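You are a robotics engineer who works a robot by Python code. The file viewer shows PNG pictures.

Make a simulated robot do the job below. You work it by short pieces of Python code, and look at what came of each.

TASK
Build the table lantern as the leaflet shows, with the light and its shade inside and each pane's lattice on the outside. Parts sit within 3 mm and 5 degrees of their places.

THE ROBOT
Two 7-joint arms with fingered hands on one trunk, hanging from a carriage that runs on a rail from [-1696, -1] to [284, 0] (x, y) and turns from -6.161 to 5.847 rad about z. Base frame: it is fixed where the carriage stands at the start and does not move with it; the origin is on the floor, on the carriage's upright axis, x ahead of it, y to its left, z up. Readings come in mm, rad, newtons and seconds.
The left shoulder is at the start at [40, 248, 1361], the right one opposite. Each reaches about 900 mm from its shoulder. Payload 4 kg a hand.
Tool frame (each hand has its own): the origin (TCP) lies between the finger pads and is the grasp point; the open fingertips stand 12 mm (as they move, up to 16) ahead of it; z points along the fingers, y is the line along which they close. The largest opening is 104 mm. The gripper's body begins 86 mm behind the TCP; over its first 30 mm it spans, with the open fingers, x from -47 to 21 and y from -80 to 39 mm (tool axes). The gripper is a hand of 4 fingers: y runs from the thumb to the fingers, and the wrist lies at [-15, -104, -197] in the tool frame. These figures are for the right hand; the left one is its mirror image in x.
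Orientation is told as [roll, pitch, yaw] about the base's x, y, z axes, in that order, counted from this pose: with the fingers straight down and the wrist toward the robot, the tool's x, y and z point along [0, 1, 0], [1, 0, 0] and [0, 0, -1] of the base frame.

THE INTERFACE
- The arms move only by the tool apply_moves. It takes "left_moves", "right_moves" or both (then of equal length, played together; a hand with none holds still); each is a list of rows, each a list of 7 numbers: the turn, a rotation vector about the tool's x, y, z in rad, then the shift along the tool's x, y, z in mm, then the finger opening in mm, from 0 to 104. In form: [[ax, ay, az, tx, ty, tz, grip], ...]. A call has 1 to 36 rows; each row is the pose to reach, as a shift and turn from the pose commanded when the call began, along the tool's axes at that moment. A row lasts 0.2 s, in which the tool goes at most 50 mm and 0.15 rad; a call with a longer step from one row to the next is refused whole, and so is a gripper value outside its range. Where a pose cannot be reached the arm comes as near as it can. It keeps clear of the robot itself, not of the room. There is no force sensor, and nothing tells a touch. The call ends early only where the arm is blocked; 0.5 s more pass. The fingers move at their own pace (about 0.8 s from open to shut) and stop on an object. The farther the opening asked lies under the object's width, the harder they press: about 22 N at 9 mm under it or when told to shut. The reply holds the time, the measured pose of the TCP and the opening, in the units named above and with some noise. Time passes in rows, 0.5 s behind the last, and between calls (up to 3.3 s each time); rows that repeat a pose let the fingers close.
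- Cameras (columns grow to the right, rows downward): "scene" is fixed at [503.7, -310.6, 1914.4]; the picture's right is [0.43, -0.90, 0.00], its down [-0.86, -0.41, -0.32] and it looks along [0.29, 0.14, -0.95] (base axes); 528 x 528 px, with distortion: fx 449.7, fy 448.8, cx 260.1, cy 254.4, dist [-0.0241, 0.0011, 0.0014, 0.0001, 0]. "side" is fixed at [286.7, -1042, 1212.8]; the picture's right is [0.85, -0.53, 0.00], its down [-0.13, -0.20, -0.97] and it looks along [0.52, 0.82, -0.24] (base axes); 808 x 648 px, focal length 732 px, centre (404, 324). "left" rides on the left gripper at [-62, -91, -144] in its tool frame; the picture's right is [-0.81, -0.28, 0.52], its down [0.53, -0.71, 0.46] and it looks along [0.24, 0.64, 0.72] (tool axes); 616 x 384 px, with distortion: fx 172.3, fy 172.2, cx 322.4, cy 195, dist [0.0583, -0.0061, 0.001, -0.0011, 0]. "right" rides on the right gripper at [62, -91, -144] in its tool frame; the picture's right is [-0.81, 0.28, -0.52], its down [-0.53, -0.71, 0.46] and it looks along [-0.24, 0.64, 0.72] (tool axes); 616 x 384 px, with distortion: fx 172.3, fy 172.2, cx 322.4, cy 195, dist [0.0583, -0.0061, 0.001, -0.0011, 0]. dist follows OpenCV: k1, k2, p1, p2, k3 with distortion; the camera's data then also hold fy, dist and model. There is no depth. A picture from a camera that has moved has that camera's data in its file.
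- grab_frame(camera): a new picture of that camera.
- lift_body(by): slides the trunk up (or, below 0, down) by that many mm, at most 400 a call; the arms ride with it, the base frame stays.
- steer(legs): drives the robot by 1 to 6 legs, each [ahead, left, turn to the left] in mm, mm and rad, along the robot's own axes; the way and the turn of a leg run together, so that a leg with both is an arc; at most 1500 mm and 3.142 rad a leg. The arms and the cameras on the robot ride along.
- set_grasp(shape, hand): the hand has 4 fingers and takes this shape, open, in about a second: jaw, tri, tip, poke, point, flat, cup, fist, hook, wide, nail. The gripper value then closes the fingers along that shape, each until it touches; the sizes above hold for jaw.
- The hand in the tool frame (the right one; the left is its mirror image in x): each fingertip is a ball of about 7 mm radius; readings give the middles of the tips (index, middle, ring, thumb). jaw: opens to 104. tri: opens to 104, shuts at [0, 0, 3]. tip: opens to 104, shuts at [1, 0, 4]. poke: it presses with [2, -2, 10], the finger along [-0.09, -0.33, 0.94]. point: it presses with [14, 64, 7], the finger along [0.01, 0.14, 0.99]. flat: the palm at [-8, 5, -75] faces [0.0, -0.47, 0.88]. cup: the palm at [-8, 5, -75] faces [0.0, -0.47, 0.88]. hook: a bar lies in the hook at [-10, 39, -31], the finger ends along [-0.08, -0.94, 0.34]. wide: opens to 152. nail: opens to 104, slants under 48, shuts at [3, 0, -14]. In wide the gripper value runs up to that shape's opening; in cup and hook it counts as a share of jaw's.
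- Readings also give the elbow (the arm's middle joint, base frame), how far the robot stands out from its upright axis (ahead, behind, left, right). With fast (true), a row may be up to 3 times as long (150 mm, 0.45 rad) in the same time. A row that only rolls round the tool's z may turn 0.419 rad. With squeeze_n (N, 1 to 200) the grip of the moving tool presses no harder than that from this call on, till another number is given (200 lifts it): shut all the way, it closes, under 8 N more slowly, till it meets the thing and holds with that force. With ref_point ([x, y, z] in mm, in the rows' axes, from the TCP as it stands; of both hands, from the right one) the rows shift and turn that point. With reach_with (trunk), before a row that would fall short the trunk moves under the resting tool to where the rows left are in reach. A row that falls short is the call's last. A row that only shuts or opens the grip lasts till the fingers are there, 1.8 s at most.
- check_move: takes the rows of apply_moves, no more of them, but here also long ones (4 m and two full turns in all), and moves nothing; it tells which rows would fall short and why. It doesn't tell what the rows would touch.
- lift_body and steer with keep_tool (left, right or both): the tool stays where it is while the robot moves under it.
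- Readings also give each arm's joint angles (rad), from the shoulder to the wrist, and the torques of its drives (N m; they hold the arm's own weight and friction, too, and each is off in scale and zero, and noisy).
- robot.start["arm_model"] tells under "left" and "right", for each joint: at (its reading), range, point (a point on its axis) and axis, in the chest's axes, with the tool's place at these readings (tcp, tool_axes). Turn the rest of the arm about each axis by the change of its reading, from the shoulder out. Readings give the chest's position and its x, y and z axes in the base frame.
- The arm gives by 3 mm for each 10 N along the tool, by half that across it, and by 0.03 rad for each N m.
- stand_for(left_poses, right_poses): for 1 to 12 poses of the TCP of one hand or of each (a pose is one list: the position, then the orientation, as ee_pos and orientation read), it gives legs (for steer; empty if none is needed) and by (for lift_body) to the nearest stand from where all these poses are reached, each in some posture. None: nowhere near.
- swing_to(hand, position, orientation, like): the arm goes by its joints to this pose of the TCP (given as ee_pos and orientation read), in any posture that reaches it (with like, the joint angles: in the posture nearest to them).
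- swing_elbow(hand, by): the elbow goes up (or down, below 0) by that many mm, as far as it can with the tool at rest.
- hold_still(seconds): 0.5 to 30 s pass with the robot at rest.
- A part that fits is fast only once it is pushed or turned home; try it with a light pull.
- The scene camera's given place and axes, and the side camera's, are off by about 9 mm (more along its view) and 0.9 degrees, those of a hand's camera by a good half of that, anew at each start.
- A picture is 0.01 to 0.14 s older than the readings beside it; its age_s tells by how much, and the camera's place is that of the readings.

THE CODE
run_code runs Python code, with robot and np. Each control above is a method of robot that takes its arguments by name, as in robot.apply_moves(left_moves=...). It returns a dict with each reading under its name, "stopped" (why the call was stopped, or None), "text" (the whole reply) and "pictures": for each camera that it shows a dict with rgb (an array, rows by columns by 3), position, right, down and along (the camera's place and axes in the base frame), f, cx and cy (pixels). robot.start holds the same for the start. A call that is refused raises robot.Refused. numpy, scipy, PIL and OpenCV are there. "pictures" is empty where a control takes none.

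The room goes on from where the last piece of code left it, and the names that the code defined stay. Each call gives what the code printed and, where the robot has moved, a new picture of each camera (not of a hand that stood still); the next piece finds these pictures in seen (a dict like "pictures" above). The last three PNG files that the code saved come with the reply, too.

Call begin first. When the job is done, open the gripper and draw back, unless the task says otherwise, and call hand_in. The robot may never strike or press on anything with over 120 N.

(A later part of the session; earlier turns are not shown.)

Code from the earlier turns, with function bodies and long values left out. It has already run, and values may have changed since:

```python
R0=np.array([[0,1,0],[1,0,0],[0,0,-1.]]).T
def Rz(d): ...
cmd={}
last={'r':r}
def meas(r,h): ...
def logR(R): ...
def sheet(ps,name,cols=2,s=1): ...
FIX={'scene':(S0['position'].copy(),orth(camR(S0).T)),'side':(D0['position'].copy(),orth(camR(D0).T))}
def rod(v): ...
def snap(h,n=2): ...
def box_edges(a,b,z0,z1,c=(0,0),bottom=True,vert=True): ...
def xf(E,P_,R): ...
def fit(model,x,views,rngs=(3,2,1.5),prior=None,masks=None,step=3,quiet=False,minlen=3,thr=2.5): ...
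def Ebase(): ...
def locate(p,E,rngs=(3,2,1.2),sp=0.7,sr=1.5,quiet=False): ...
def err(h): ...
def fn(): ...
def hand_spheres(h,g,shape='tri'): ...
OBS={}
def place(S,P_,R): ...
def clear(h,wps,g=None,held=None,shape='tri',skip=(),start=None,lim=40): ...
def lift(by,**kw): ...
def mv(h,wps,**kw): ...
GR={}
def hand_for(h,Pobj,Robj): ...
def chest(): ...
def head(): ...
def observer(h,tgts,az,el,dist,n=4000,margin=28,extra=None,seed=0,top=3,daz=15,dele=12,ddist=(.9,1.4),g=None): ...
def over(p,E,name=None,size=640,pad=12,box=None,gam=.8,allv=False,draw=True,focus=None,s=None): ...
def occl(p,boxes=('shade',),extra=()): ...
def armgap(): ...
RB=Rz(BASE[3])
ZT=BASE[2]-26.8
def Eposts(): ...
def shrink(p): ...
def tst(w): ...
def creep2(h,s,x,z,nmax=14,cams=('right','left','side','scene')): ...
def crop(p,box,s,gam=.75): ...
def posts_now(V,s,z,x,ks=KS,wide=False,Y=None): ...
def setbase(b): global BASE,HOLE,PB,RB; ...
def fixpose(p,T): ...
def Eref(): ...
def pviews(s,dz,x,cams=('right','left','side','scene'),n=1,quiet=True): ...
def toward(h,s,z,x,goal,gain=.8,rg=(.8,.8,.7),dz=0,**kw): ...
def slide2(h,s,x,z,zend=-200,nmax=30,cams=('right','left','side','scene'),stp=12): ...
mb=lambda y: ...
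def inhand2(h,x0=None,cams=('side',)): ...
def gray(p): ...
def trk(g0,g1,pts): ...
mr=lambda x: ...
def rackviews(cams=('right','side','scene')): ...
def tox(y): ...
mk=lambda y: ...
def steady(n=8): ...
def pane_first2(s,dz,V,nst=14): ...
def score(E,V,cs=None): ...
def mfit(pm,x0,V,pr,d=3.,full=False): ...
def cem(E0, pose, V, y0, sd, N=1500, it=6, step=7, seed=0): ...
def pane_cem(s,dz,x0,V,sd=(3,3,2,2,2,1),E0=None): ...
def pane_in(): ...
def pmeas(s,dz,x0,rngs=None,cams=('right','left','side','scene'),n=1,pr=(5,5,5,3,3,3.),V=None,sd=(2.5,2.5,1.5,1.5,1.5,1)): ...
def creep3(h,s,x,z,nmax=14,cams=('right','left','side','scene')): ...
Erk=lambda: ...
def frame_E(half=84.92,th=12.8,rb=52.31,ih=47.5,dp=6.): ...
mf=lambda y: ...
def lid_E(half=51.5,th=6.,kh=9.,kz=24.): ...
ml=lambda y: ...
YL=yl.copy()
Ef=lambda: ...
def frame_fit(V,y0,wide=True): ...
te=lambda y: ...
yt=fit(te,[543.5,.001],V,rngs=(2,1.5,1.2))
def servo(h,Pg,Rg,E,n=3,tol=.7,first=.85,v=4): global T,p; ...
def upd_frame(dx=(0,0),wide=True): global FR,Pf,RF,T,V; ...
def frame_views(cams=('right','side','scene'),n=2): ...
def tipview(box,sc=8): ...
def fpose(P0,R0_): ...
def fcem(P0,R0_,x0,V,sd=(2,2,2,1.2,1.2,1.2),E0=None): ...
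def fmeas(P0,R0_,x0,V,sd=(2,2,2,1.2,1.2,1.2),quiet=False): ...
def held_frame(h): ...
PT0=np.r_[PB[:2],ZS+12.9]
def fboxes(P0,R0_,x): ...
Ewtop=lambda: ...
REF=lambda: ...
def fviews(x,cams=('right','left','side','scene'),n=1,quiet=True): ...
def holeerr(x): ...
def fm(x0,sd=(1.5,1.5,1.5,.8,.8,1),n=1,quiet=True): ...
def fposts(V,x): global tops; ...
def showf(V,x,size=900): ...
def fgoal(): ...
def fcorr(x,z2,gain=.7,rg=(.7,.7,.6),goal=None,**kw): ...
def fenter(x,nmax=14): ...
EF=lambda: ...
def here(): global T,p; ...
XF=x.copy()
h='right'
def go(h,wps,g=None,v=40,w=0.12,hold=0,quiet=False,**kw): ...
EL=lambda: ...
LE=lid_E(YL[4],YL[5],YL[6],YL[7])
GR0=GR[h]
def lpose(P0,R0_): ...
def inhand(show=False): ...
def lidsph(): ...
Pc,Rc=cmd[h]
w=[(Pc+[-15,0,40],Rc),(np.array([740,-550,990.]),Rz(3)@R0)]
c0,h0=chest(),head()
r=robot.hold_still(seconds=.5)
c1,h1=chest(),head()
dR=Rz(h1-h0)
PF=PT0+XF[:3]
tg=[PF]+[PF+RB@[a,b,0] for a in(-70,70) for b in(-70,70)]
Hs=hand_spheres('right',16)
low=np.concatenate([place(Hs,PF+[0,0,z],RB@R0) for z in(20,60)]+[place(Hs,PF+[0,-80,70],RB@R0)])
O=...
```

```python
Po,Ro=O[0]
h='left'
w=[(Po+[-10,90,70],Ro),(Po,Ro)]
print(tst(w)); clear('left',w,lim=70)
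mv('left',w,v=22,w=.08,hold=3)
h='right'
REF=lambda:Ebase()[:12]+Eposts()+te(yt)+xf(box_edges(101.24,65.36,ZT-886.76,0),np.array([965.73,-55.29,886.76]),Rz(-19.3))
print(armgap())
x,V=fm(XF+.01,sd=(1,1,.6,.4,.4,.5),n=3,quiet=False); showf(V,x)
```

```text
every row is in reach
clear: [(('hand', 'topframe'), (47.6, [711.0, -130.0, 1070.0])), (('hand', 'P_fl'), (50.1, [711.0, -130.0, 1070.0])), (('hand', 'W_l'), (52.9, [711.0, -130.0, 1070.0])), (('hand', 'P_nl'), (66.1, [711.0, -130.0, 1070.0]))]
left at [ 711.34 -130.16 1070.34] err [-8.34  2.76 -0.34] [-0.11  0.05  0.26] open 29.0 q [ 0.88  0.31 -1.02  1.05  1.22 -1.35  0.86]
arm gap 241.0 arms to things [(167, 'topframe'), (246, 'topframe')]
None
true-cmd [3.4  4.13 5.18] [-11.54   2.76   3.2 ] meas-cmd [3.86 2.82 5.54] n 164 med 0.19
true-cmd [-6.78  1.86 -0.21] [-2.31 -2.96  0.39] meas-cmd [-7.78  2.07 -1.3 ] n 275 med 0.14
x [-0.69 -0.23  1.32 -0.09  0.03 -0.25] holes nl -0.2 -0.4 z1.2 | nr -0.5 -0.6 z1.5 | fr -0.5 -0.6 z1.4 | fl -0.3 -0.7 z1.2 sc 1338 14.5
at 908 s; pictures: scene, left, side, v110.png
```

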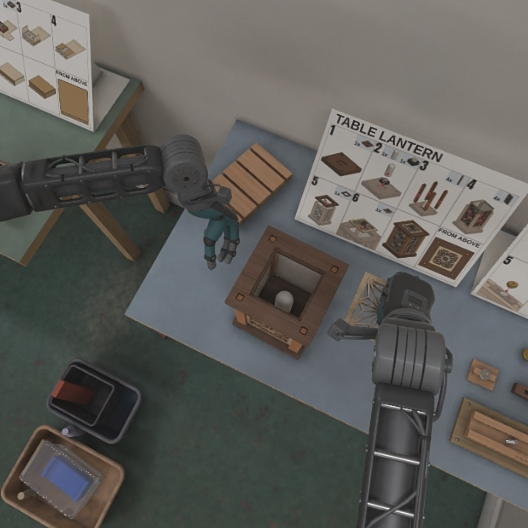

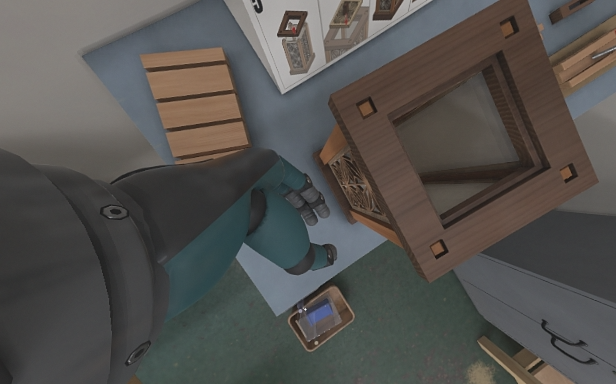

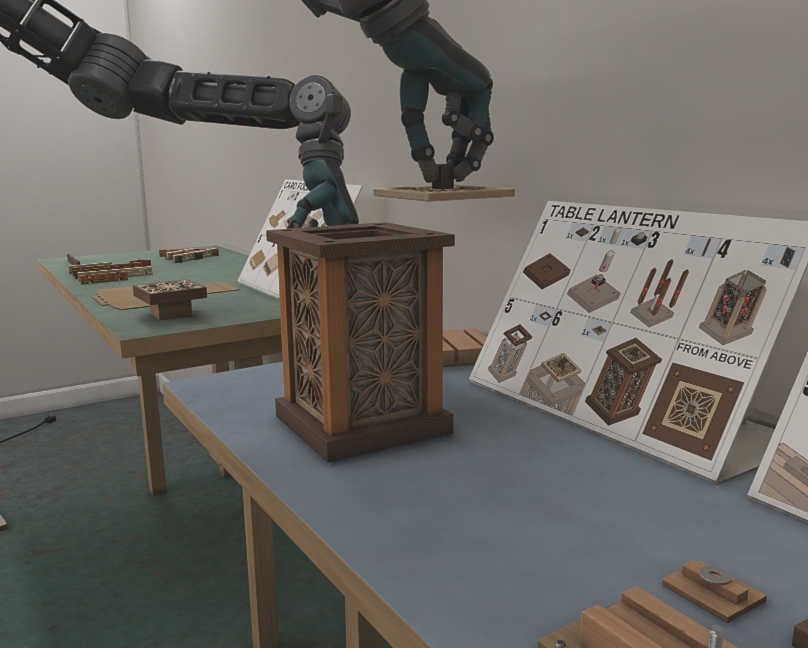

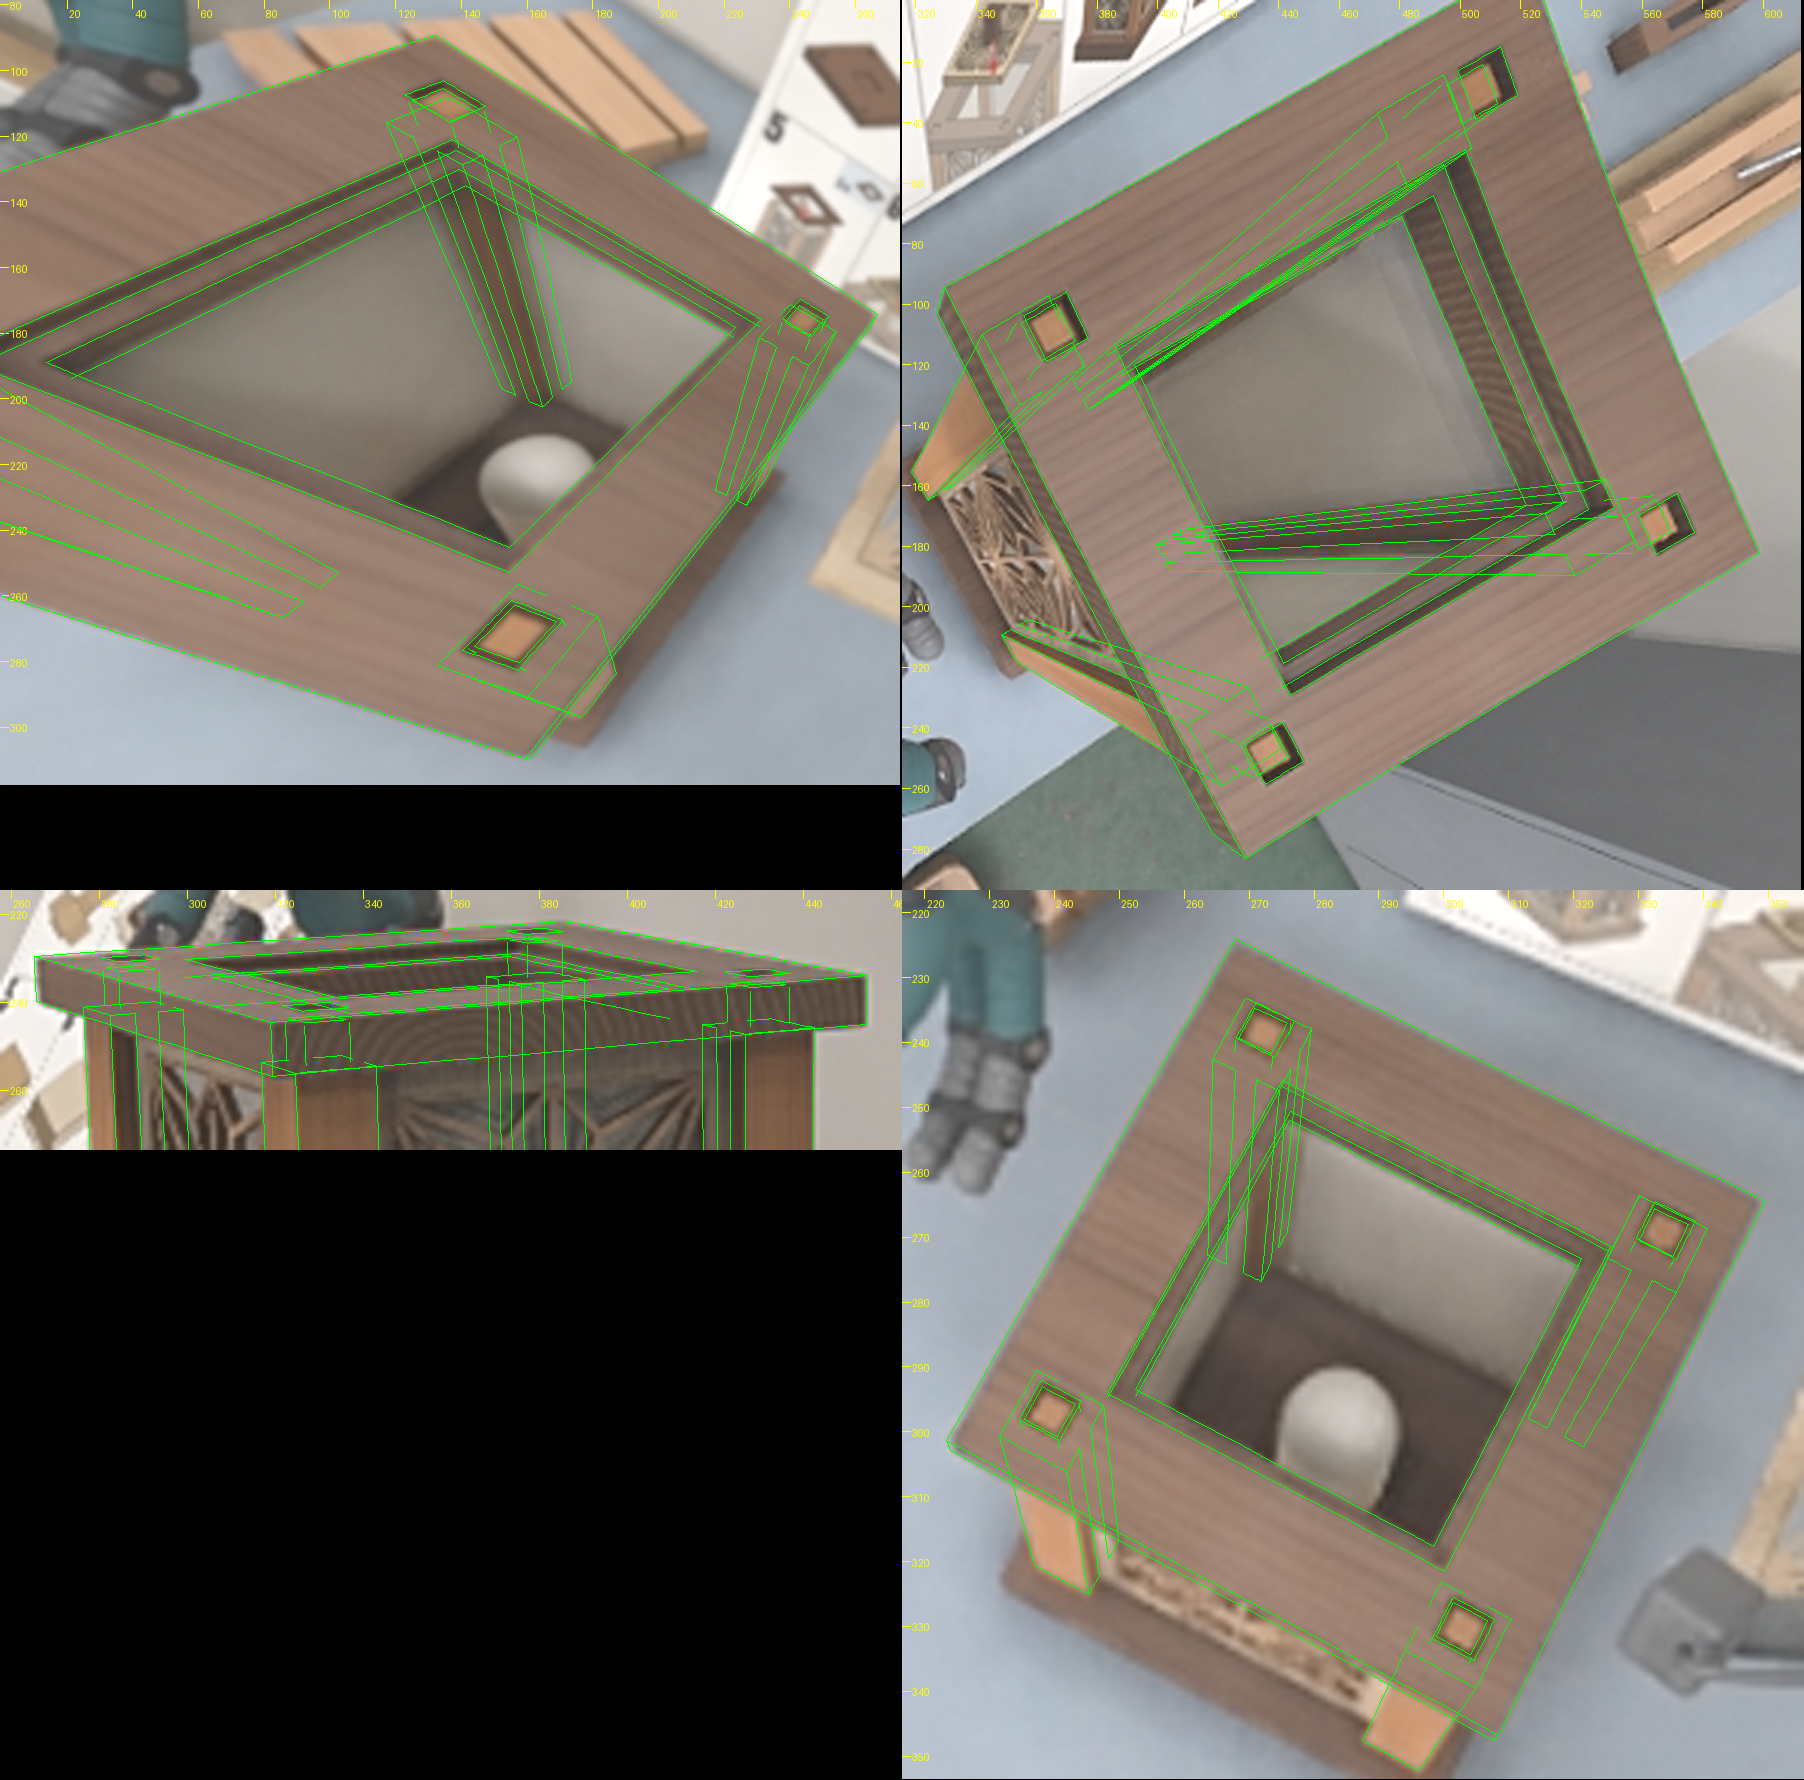

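```python
XF=x.copy(); PF=PT0+XF[:3]; RF=rod(np.radians(XF[3:]))@RB
EFr=fpose(PT0,RB)(XF)
fb=[(a,R,hf-[6,6,1]) for a,R,hf in fboxes(PT0,RB,XF)]
pl=V[1]; Tl=locate(pl,REF()+EFr,rngs=(2,1.2),sp=1.5,sr=3); LOCK={'left':Tl}
def lviews(x,cams=('right','left','side'),n=1):
    V=[]; Pl_=PF+x[:3]; Rl_=rod(np.radians(x[3:]))@RF
    lb=[(Pl_+Rl_@[0,0,-3.5],Rl_,np.array([54,54,6.])),(Pl_+Rl_@[0,0,12],Rl_,np.array([10,10,13.]))]
    for c in cams:
        p=shrink(occl(snap(c,n))); keep=[b for b in p['obox']]
        p['obox']=keep+fb+lb
        if c in LOCK: fixpose(p,LOCK[c])
        elif c not in FIX: locate(p,EFr+REF(),quiet=True,sp=1.2,sr=2.5)
        p['obox']=fb+[(Pl_+Rl_@[0,0,-3.5],Rl_,np.array([44,44,1.5])),(Pl_+Rl_@[0,0,11],Rl_,np.array([6,6,9.]))]; V.append(p)
    return V
def lm(x0,sd=(1.2,1.2,1.2,1.2,1.2,1.2),n=1,cams=('right','left','side')):
    V=lviews(x0,cams,n); xc=fcem(PF,RF,x0,V,sd,E0=LE); x=fit(lpose(PF,RF),xc,V,rngs=(1.5,1.2),quiet=True)
    R=RF.T@rod(np.radians(x[3:]))@RF; C=np.array([RF.T@x[:3]+R@[a*YL[4],b*YL[4],-YL[5]] for a,b in((-1,1),(-1,-1),(1,-1),(1,1))])
    print('x',x,'corners z',C[:,2].round(1),'min gap',round(52.34-np.abs(C[:,:2]).max(),2),'sc',round(score(lpose(PF,RF)(x),V)),last['r'][h+'_opening']); return x,V
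def showl(V,x,size=900,draw=True):
    f=[PF+RF@[a,b,c] for a in(-62,62) for b in(-62,62) for c in(-10,x[2]+24)]
    sheet([over(p,lpose(PF,RF)(x),size=size,focus=f,pad=4,draw=draw) for p in V],fn(),cols=2)
def lcorr(x,z2,gain=.7,rg=(.7,.7,.7),**kw):
    d=np.r_[-x[:2]*gain,z2-x[2]]; dr=-x[3:]*np.array(rg); Pc,Rc=cmd[h]; Po_=PF+x[:3]; dR=rod(np.radians(dr))
    kw.setdefault('v',2.5); kw.setdefault('w',.01); kw.setdefault('hold',2)
    go(h,[(Po_+dR@(Pc-Po_)+d,dR@Rc)],quiet=True,**kw); return x+np.r_[d,dr]
Ph,Rh=hand_for(h,PF+[0,0,32],RF); Ph=Ph-[2,1.5,3.]
w=[(np.r_[Ph[:2],1180],Rh),(Ph,Rh)]
print(tst(w)); clear(h,w,g=16,held=lidsph(),lim=70)
mv(h,w,v=10,w=.04,hold=2)
Pm,Rm=meas(last['r'],h); t,G=GR[h]; x0=np.r_[Pm+Rm@t-PF,np.degrees(logR(Rm@G@RF.T))]; print(x0)
x,V=lm(x0,sd=(2,2,2,2,2,2),n=2); showl(V,x)
```

```text
true-cmd [-6.79  1.9  -0.22] [-2.27 -3.22 -0.22] meas-cmd [-7.78  2.07 -1.3 ] n 1223 med 0.23
every row is in reach
clear: [(('held', 'topframe'), (19.8, [708.0, -272.0, 1156.0])), (('held', 'P_nr'), (22.5, [708.0, -272.0, 1156.0])), (('held', 'P_nl'), (23.1, [708.0, -272.0, 1156.0])), (('held', 'P_fr'), (23.6, [708.0, -272.0, 1156.0])), (('held', 'P_fl'), (24.2, [708.0, -272.0, 1156.0])), (('hand', 'topframe'), (35.5, [708.0, -272.0, 1156.0])), (('held', 'W_n'), (37.2, [708.0, -272.0, 1156.0]))]
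right at [ 708.49 -272.2  1155.98] err [1.91 3.1  3.62] [-0.77 -0.14  0.52] open 14.5 q [ 0.89  0.52 -1.09  1.63  0.59 -1.18  0.7 ]
[-0.06  1.37 32.61 -0.77 -0.14  0.52]
x [ 1.82  2.27 33.04  0.44  0.03  2.17] corners z [26.1 25.3 25.2 26. ] min gap -3.12 sc 247 14.5
at 913 s; pictures: scene, right, side, v111.png
```

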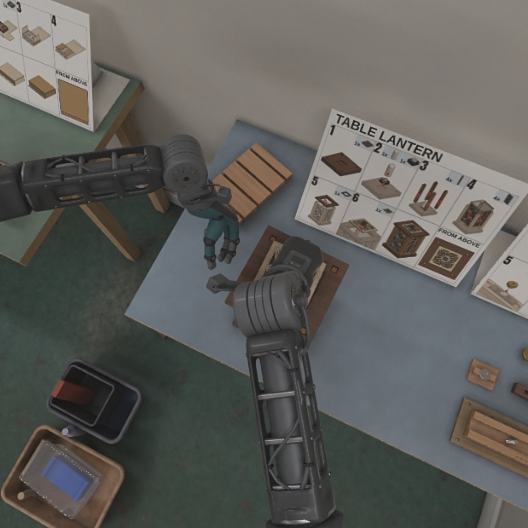

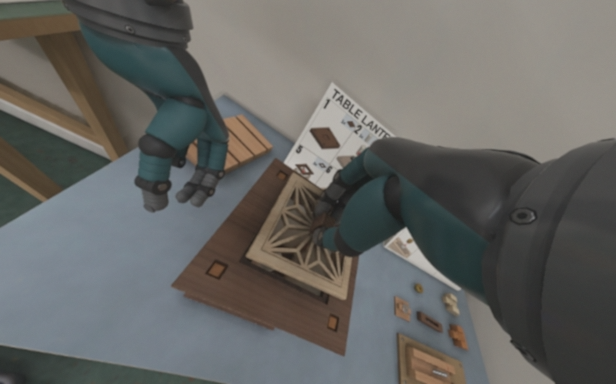

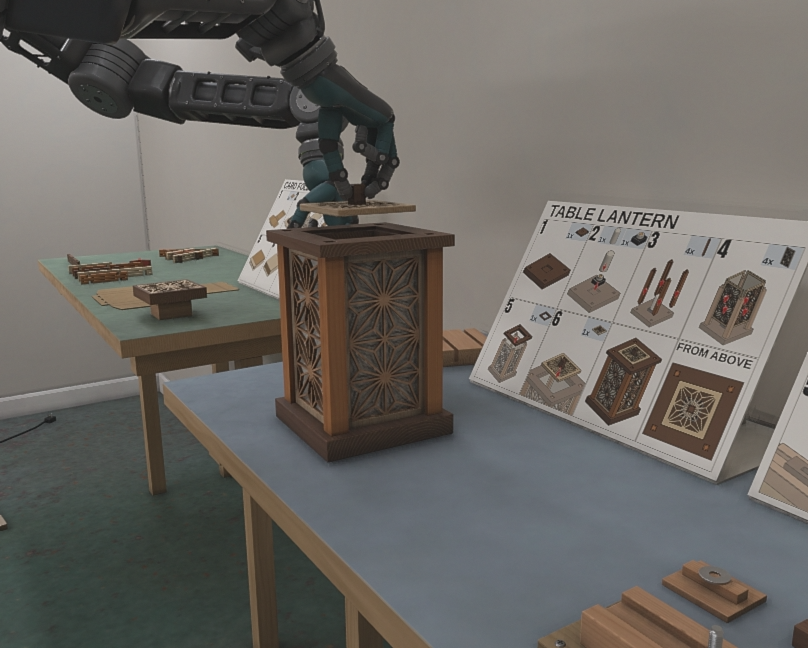

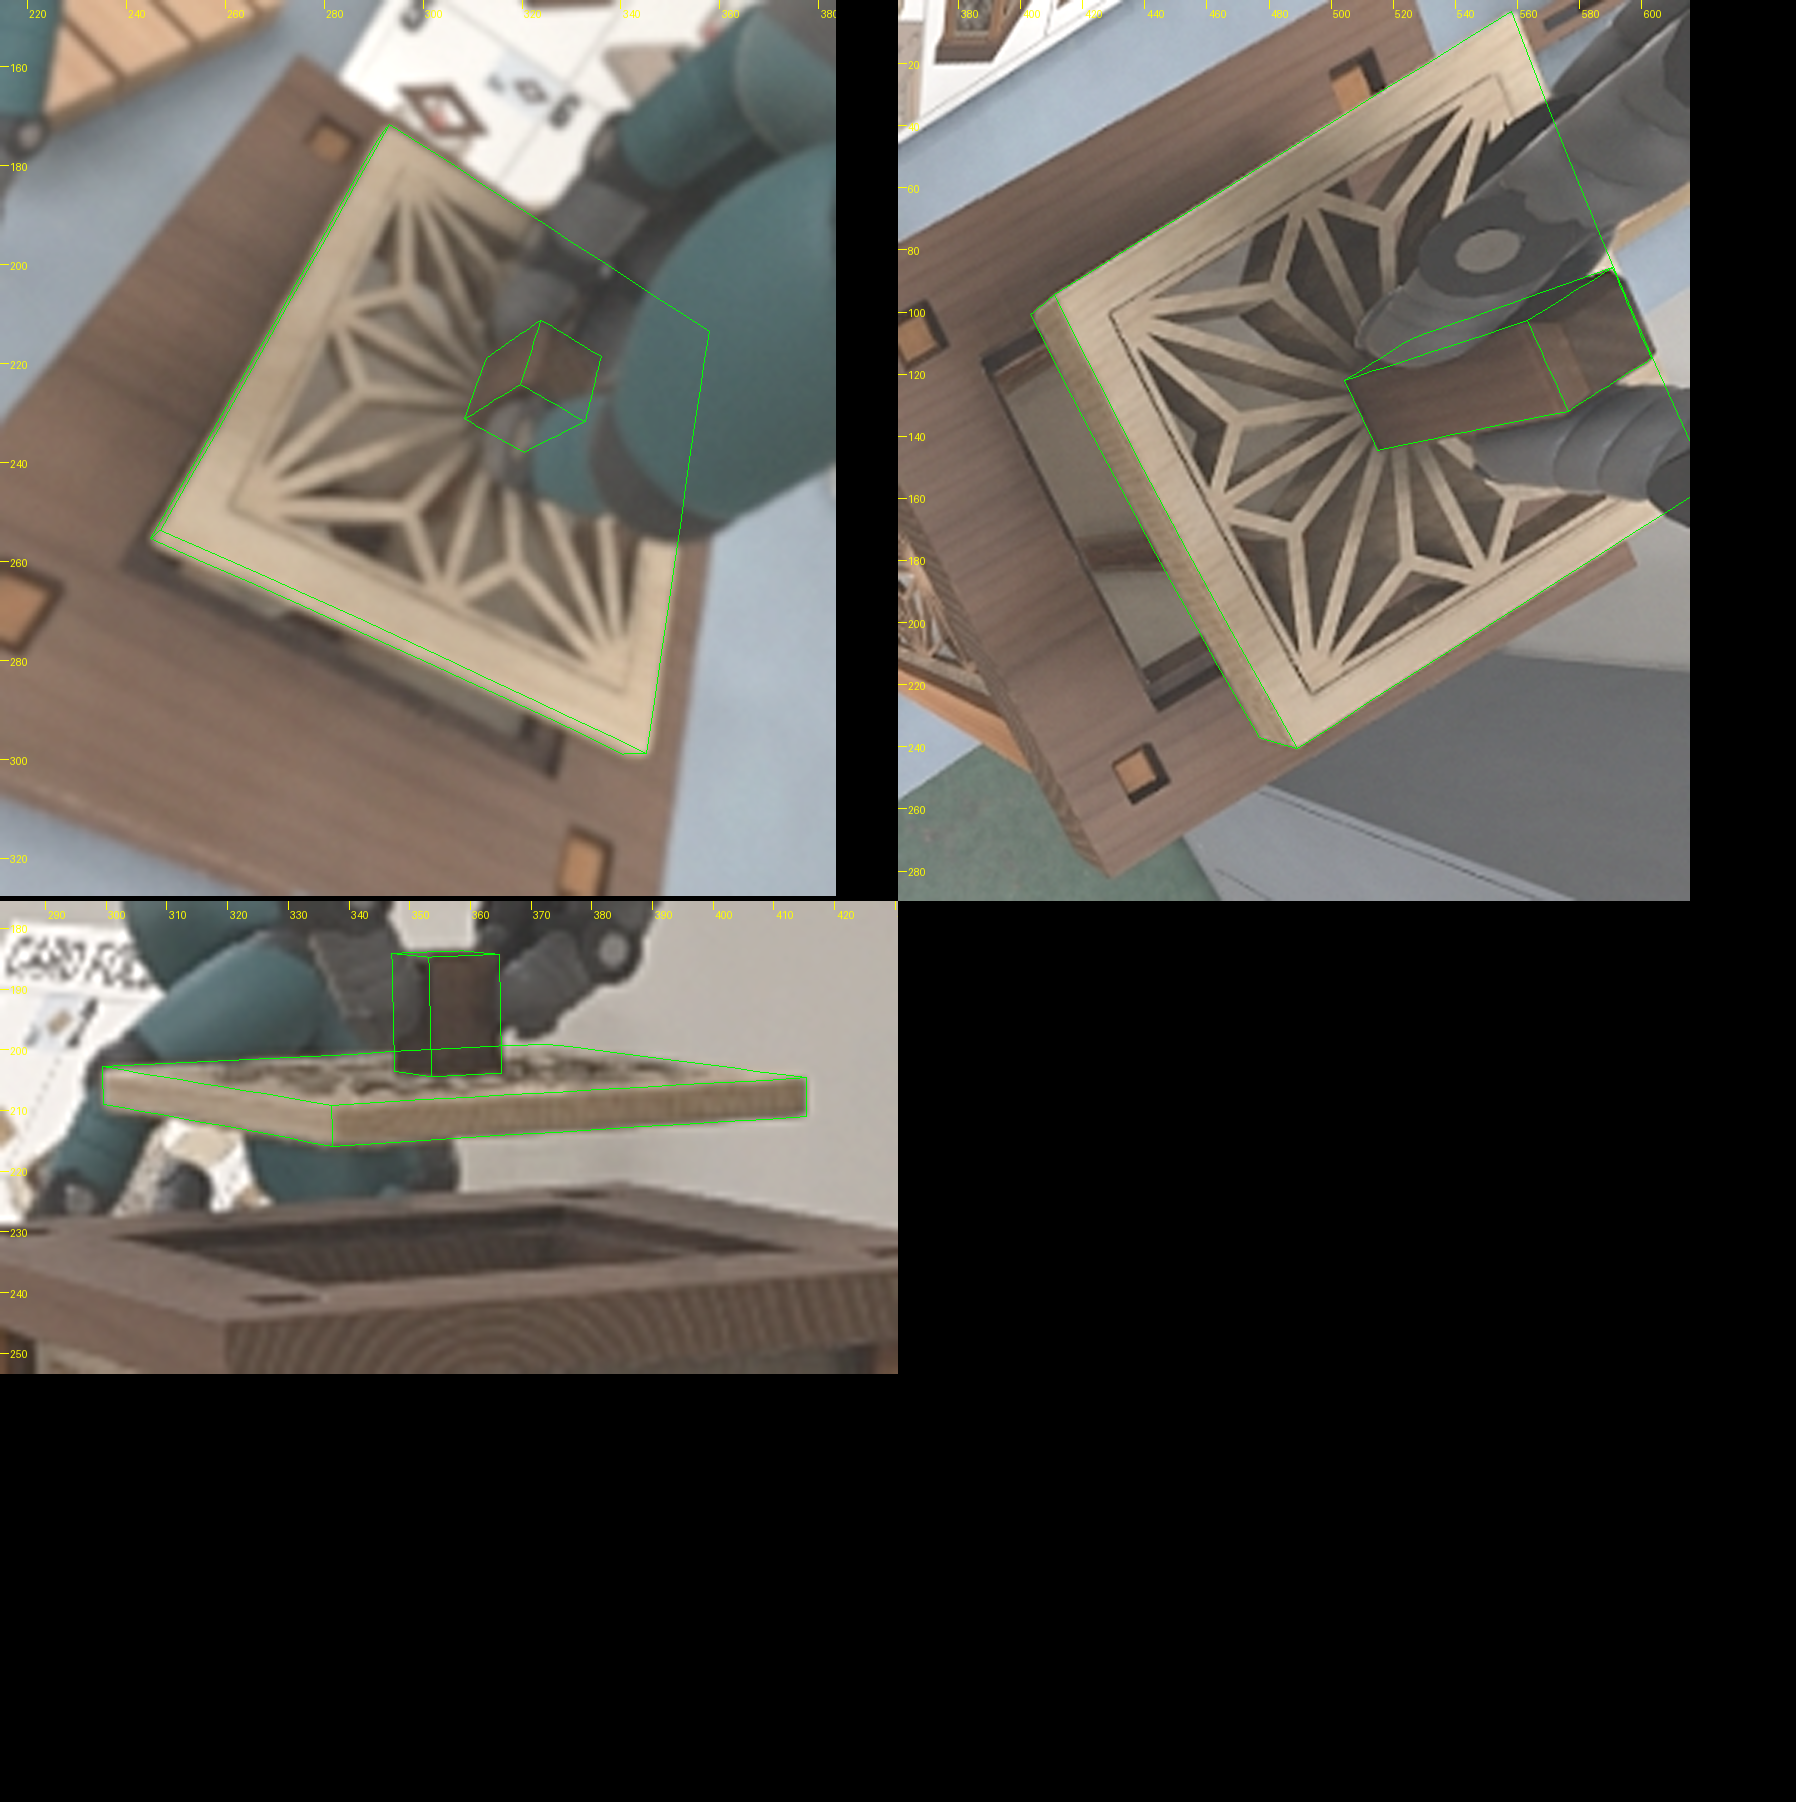

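```python
x=lcorr(x,16,gain=.9,rg=(.8,.8,.9),v=4); x,V=lm(x)
for i in range(3):
    x=lcorr(x,12,gain=.7); x,V=lm(x)
    if np.abs(x[:2]).max()<.4 and abs(x[5])<.3 and np.abs(x[3:5]).max()<.7: break
showl(V[:2],x)
```

```text
x [-1.45 -0.95 16.59 -0.44  0.36  0.25] corners z [9.1 9.9 9.3 8.4] min gap -0.53 sc 274 14.5
x [-0.08 -1.49 10.71 -0.5   0.98 -0.21] corners z [3.6 4.6 2.9 1.9] min gap -0.63 sc 287 14.5
x [-0.54  0.06 11.98 -0.23  0.75  0.23] corners z [5.  5.5 4.1 3.7] min gap 0.29 sc 277 14.5
x [ 0.41  0.73 12.55  0.09 -0.03 -0.27] corners z [5.2 5.  5.1 5.2] min gap 0.16 sc 279 14.5
at 917 s; pictures: scene, right, side, v112.png
```

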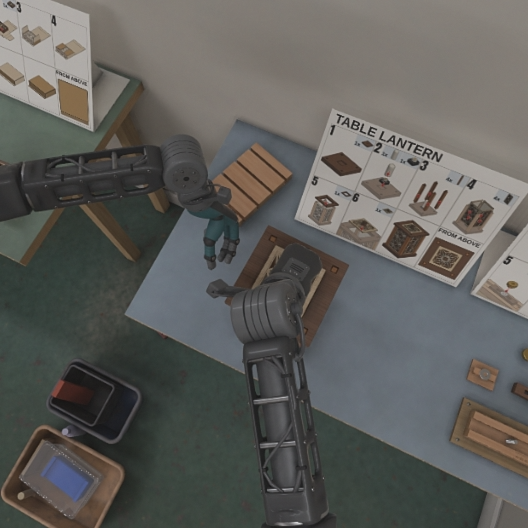

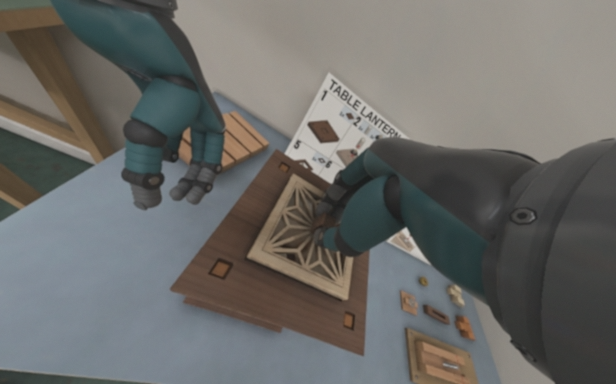

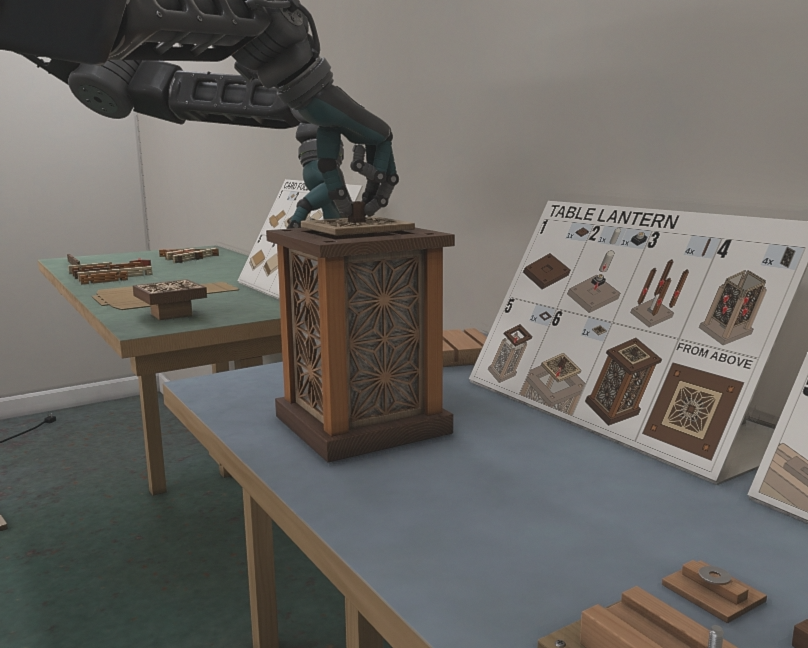

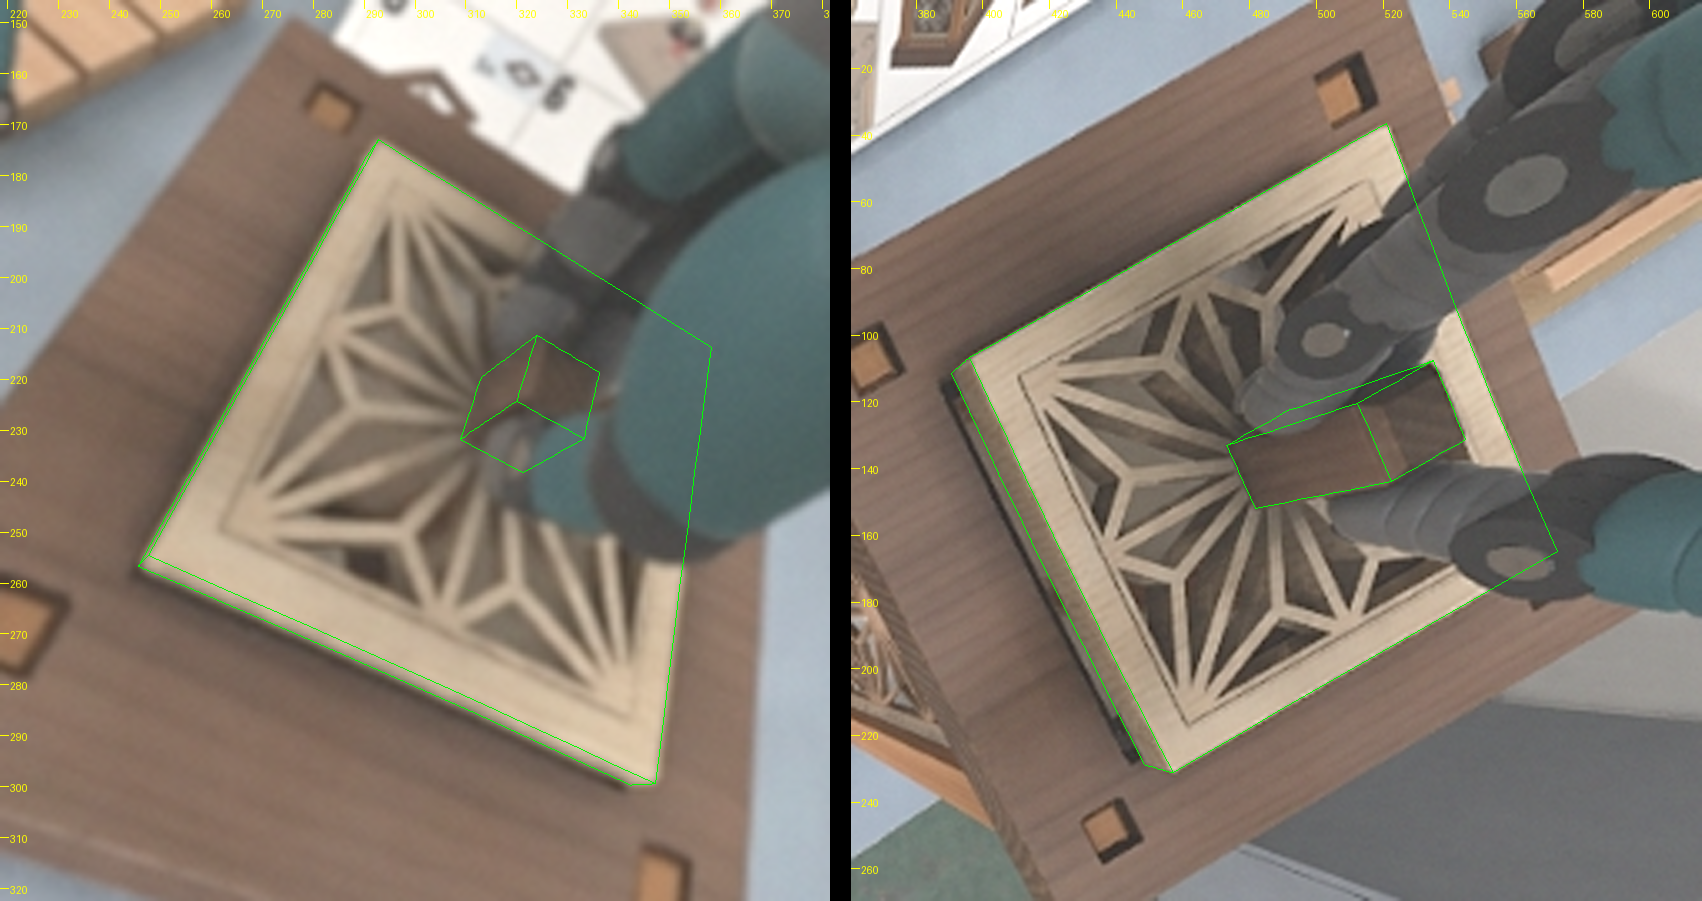

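```python
def gap(x):
    R=RF.T@rod(np.radians(x[3:]))@RF; C=np.array([RF.T@x[:3]+R@[a*YL[4],b*YL[4],-YL[5]] for a,b in((-1,1),(-1,-1),(1,-1),(1,1))]); return 52.34-np.abs(C[:,:2]).max(),C[:,2]
x=lcorr(x,10,gain=.2,rg=(.3,.3,.5),v=1.5); x,V=lm(x)
for i in range(6):
    g_,cz=gap(x)
    if g_>.35: break
    x=lcorr(x,9.6,gain=.5,rg=(.4,.4,.5),v=1.5); x,V=lm(x)
g_,cz=gap(x)
if g_>.35:
    x=lcorr(x,5.6,gain=.3,rg=(.2,.2,.3),v=1.2); x,V=lm(x)
showl(V,x,size=800)
```

```text
x [ 0.65 -0.21 10.21  0.07 -0.13 -0.22] corners z [2.7 2.6 2.8 3. ] min gap 0.27 sc 278 14.5
x [ 0.67 -0.32 10.08  0.05 -0.1   0.28] corners z [2.6 2.5 2.7 2.8] min gap 0.2 sc 279 14.5
x [0.2  0.53 8.85 0.09 0.01 0.22] corners z [1.5 1.3 1.3 1.5] min gap 0.4 sc 271 14.5
x [-0.24  0.91  5.23 -0.86 -0.93  0.12] corners z [-3.8 -2.3 -0.6 -2.1] min gap 0.25 sc 252 12.3
at 920 s; pictures: scene, right, side, v113.png
```

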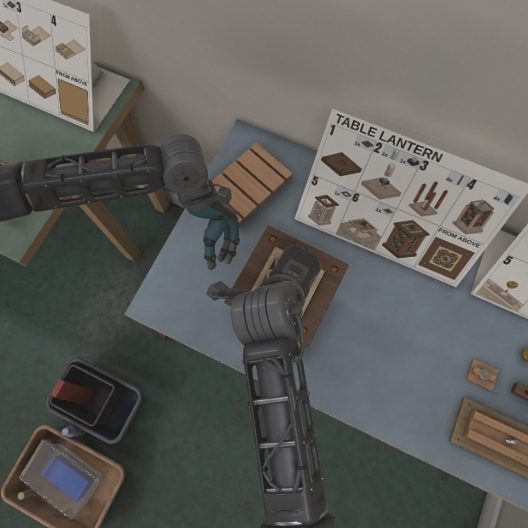

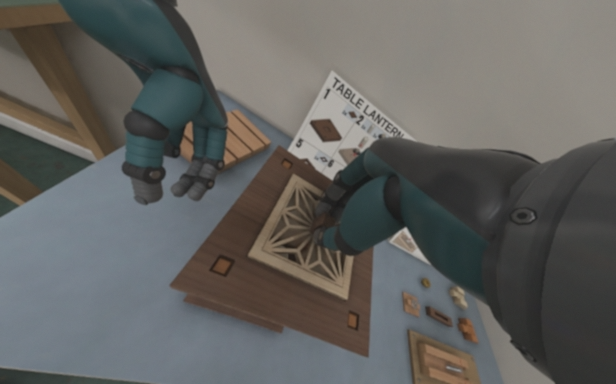

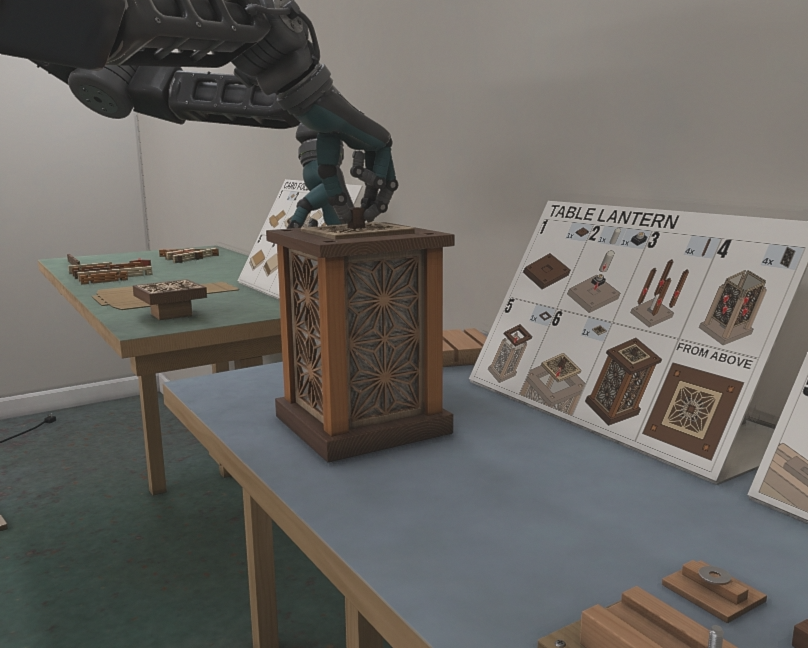

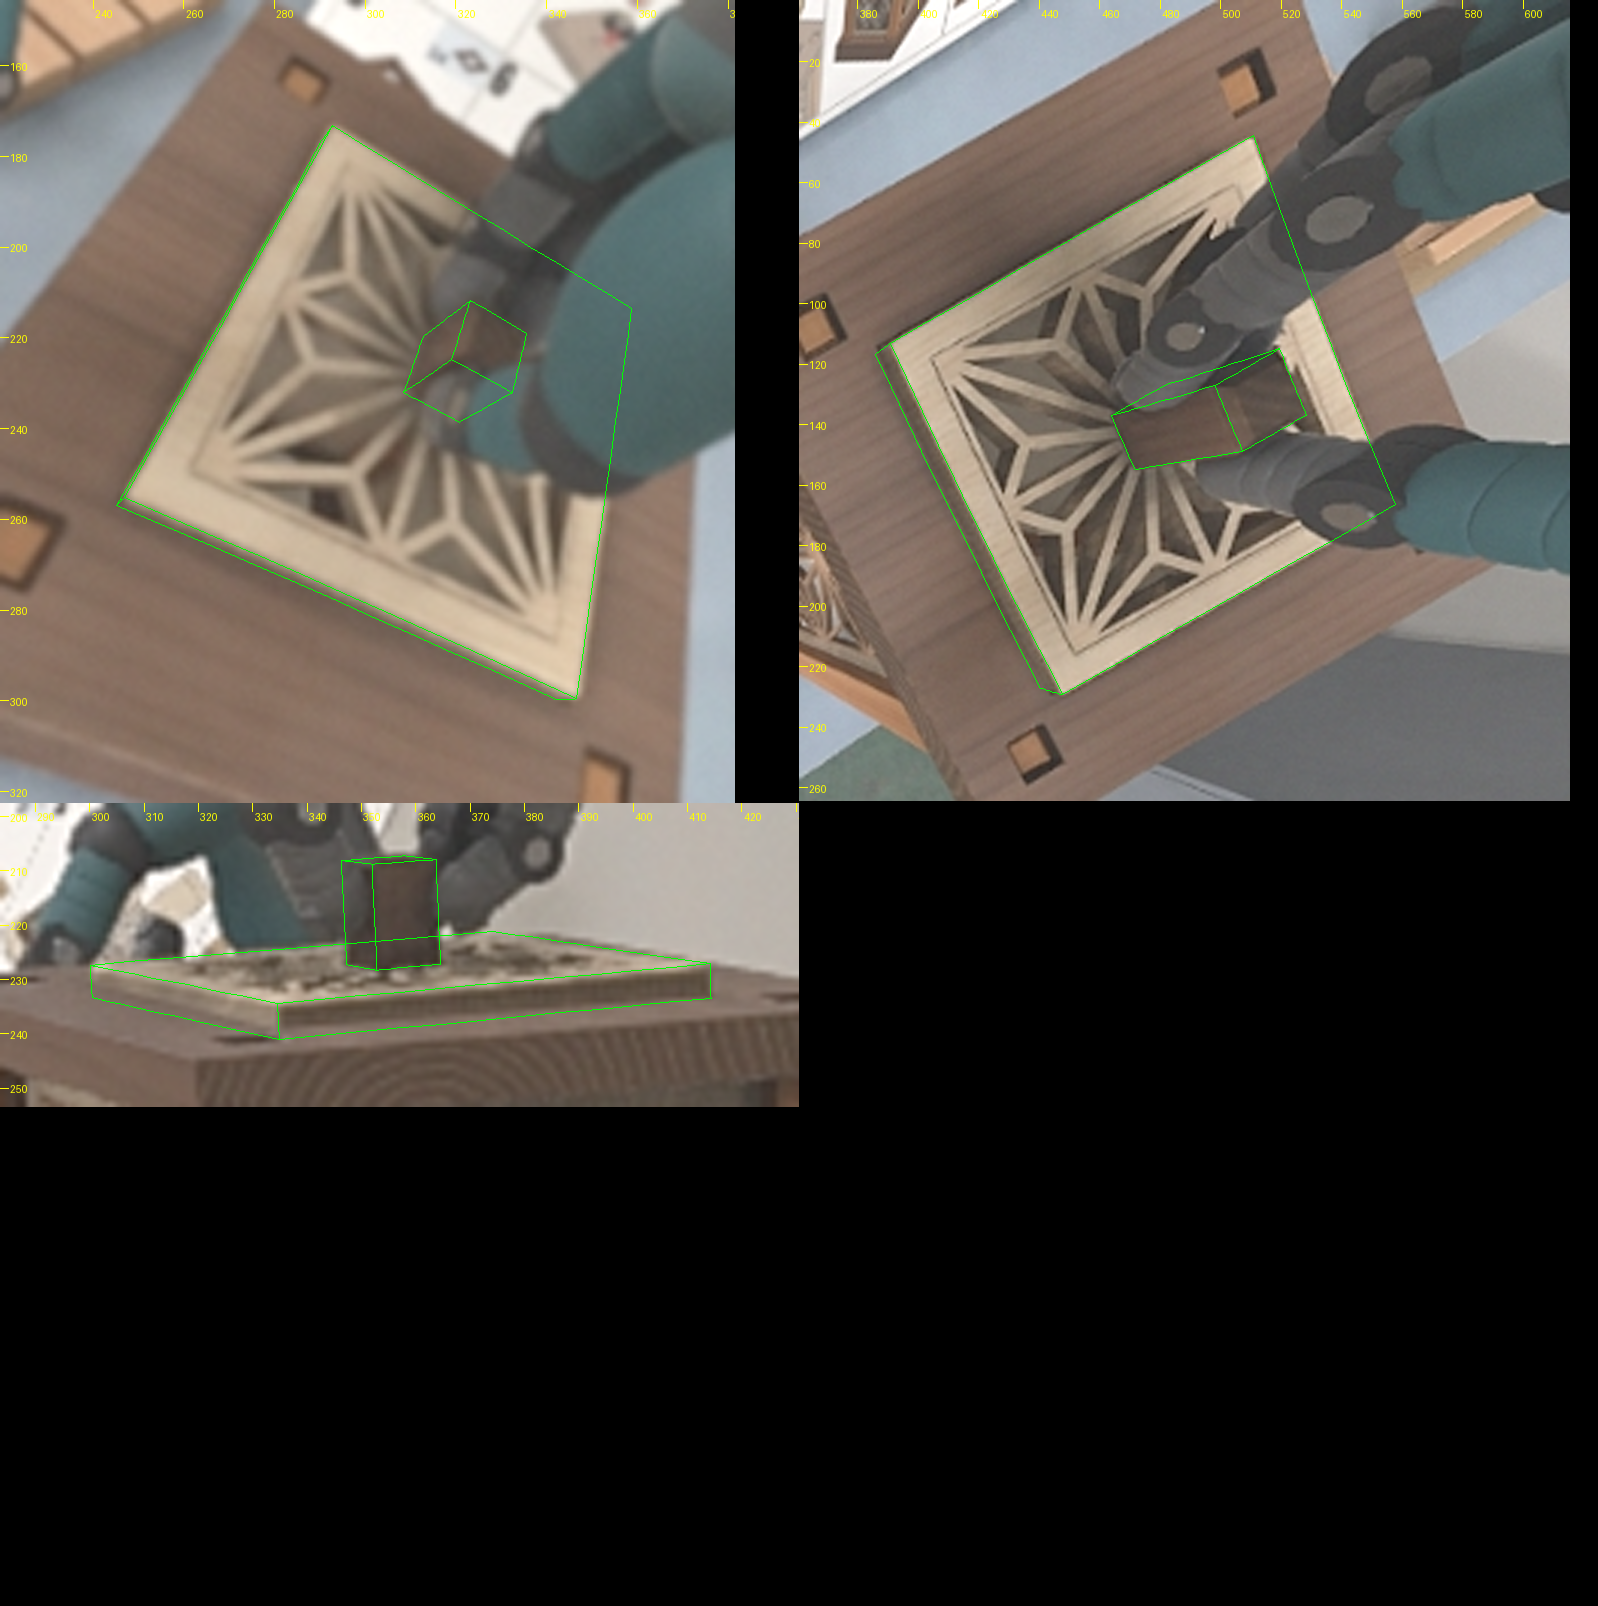

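```python
x=lcorr(x,3.6,gain=.4,rg=(.4,.4,.2),v=1.0); x,V=lm(x); print(err(h))
if x[2]>3.0:
    x=lcorr(x,2.5,gain=.2,rg=(.3,.3,.2),v=1.0); x,V=lm(x); print(err(h))
showl(V,x,size=800,draw=False)
```

```text
x [-0.23  0.16  3.5  -0.24 -0.15  0.31] corners z [-4.3 -3.9 -3.6 -4. ] min gap 0.65 sc 254 12.3
[3.3  2.79 4.83]
x [-0.54  0.79  2.95  0.09  0.02  0.08] corners z [-4.4 -4.5 -4.6 -4.4] min gap 0.3 sc 250 12.2
[2.05 3.24 2.94]
at 922 s; pictures: scene, side, v114.png
```

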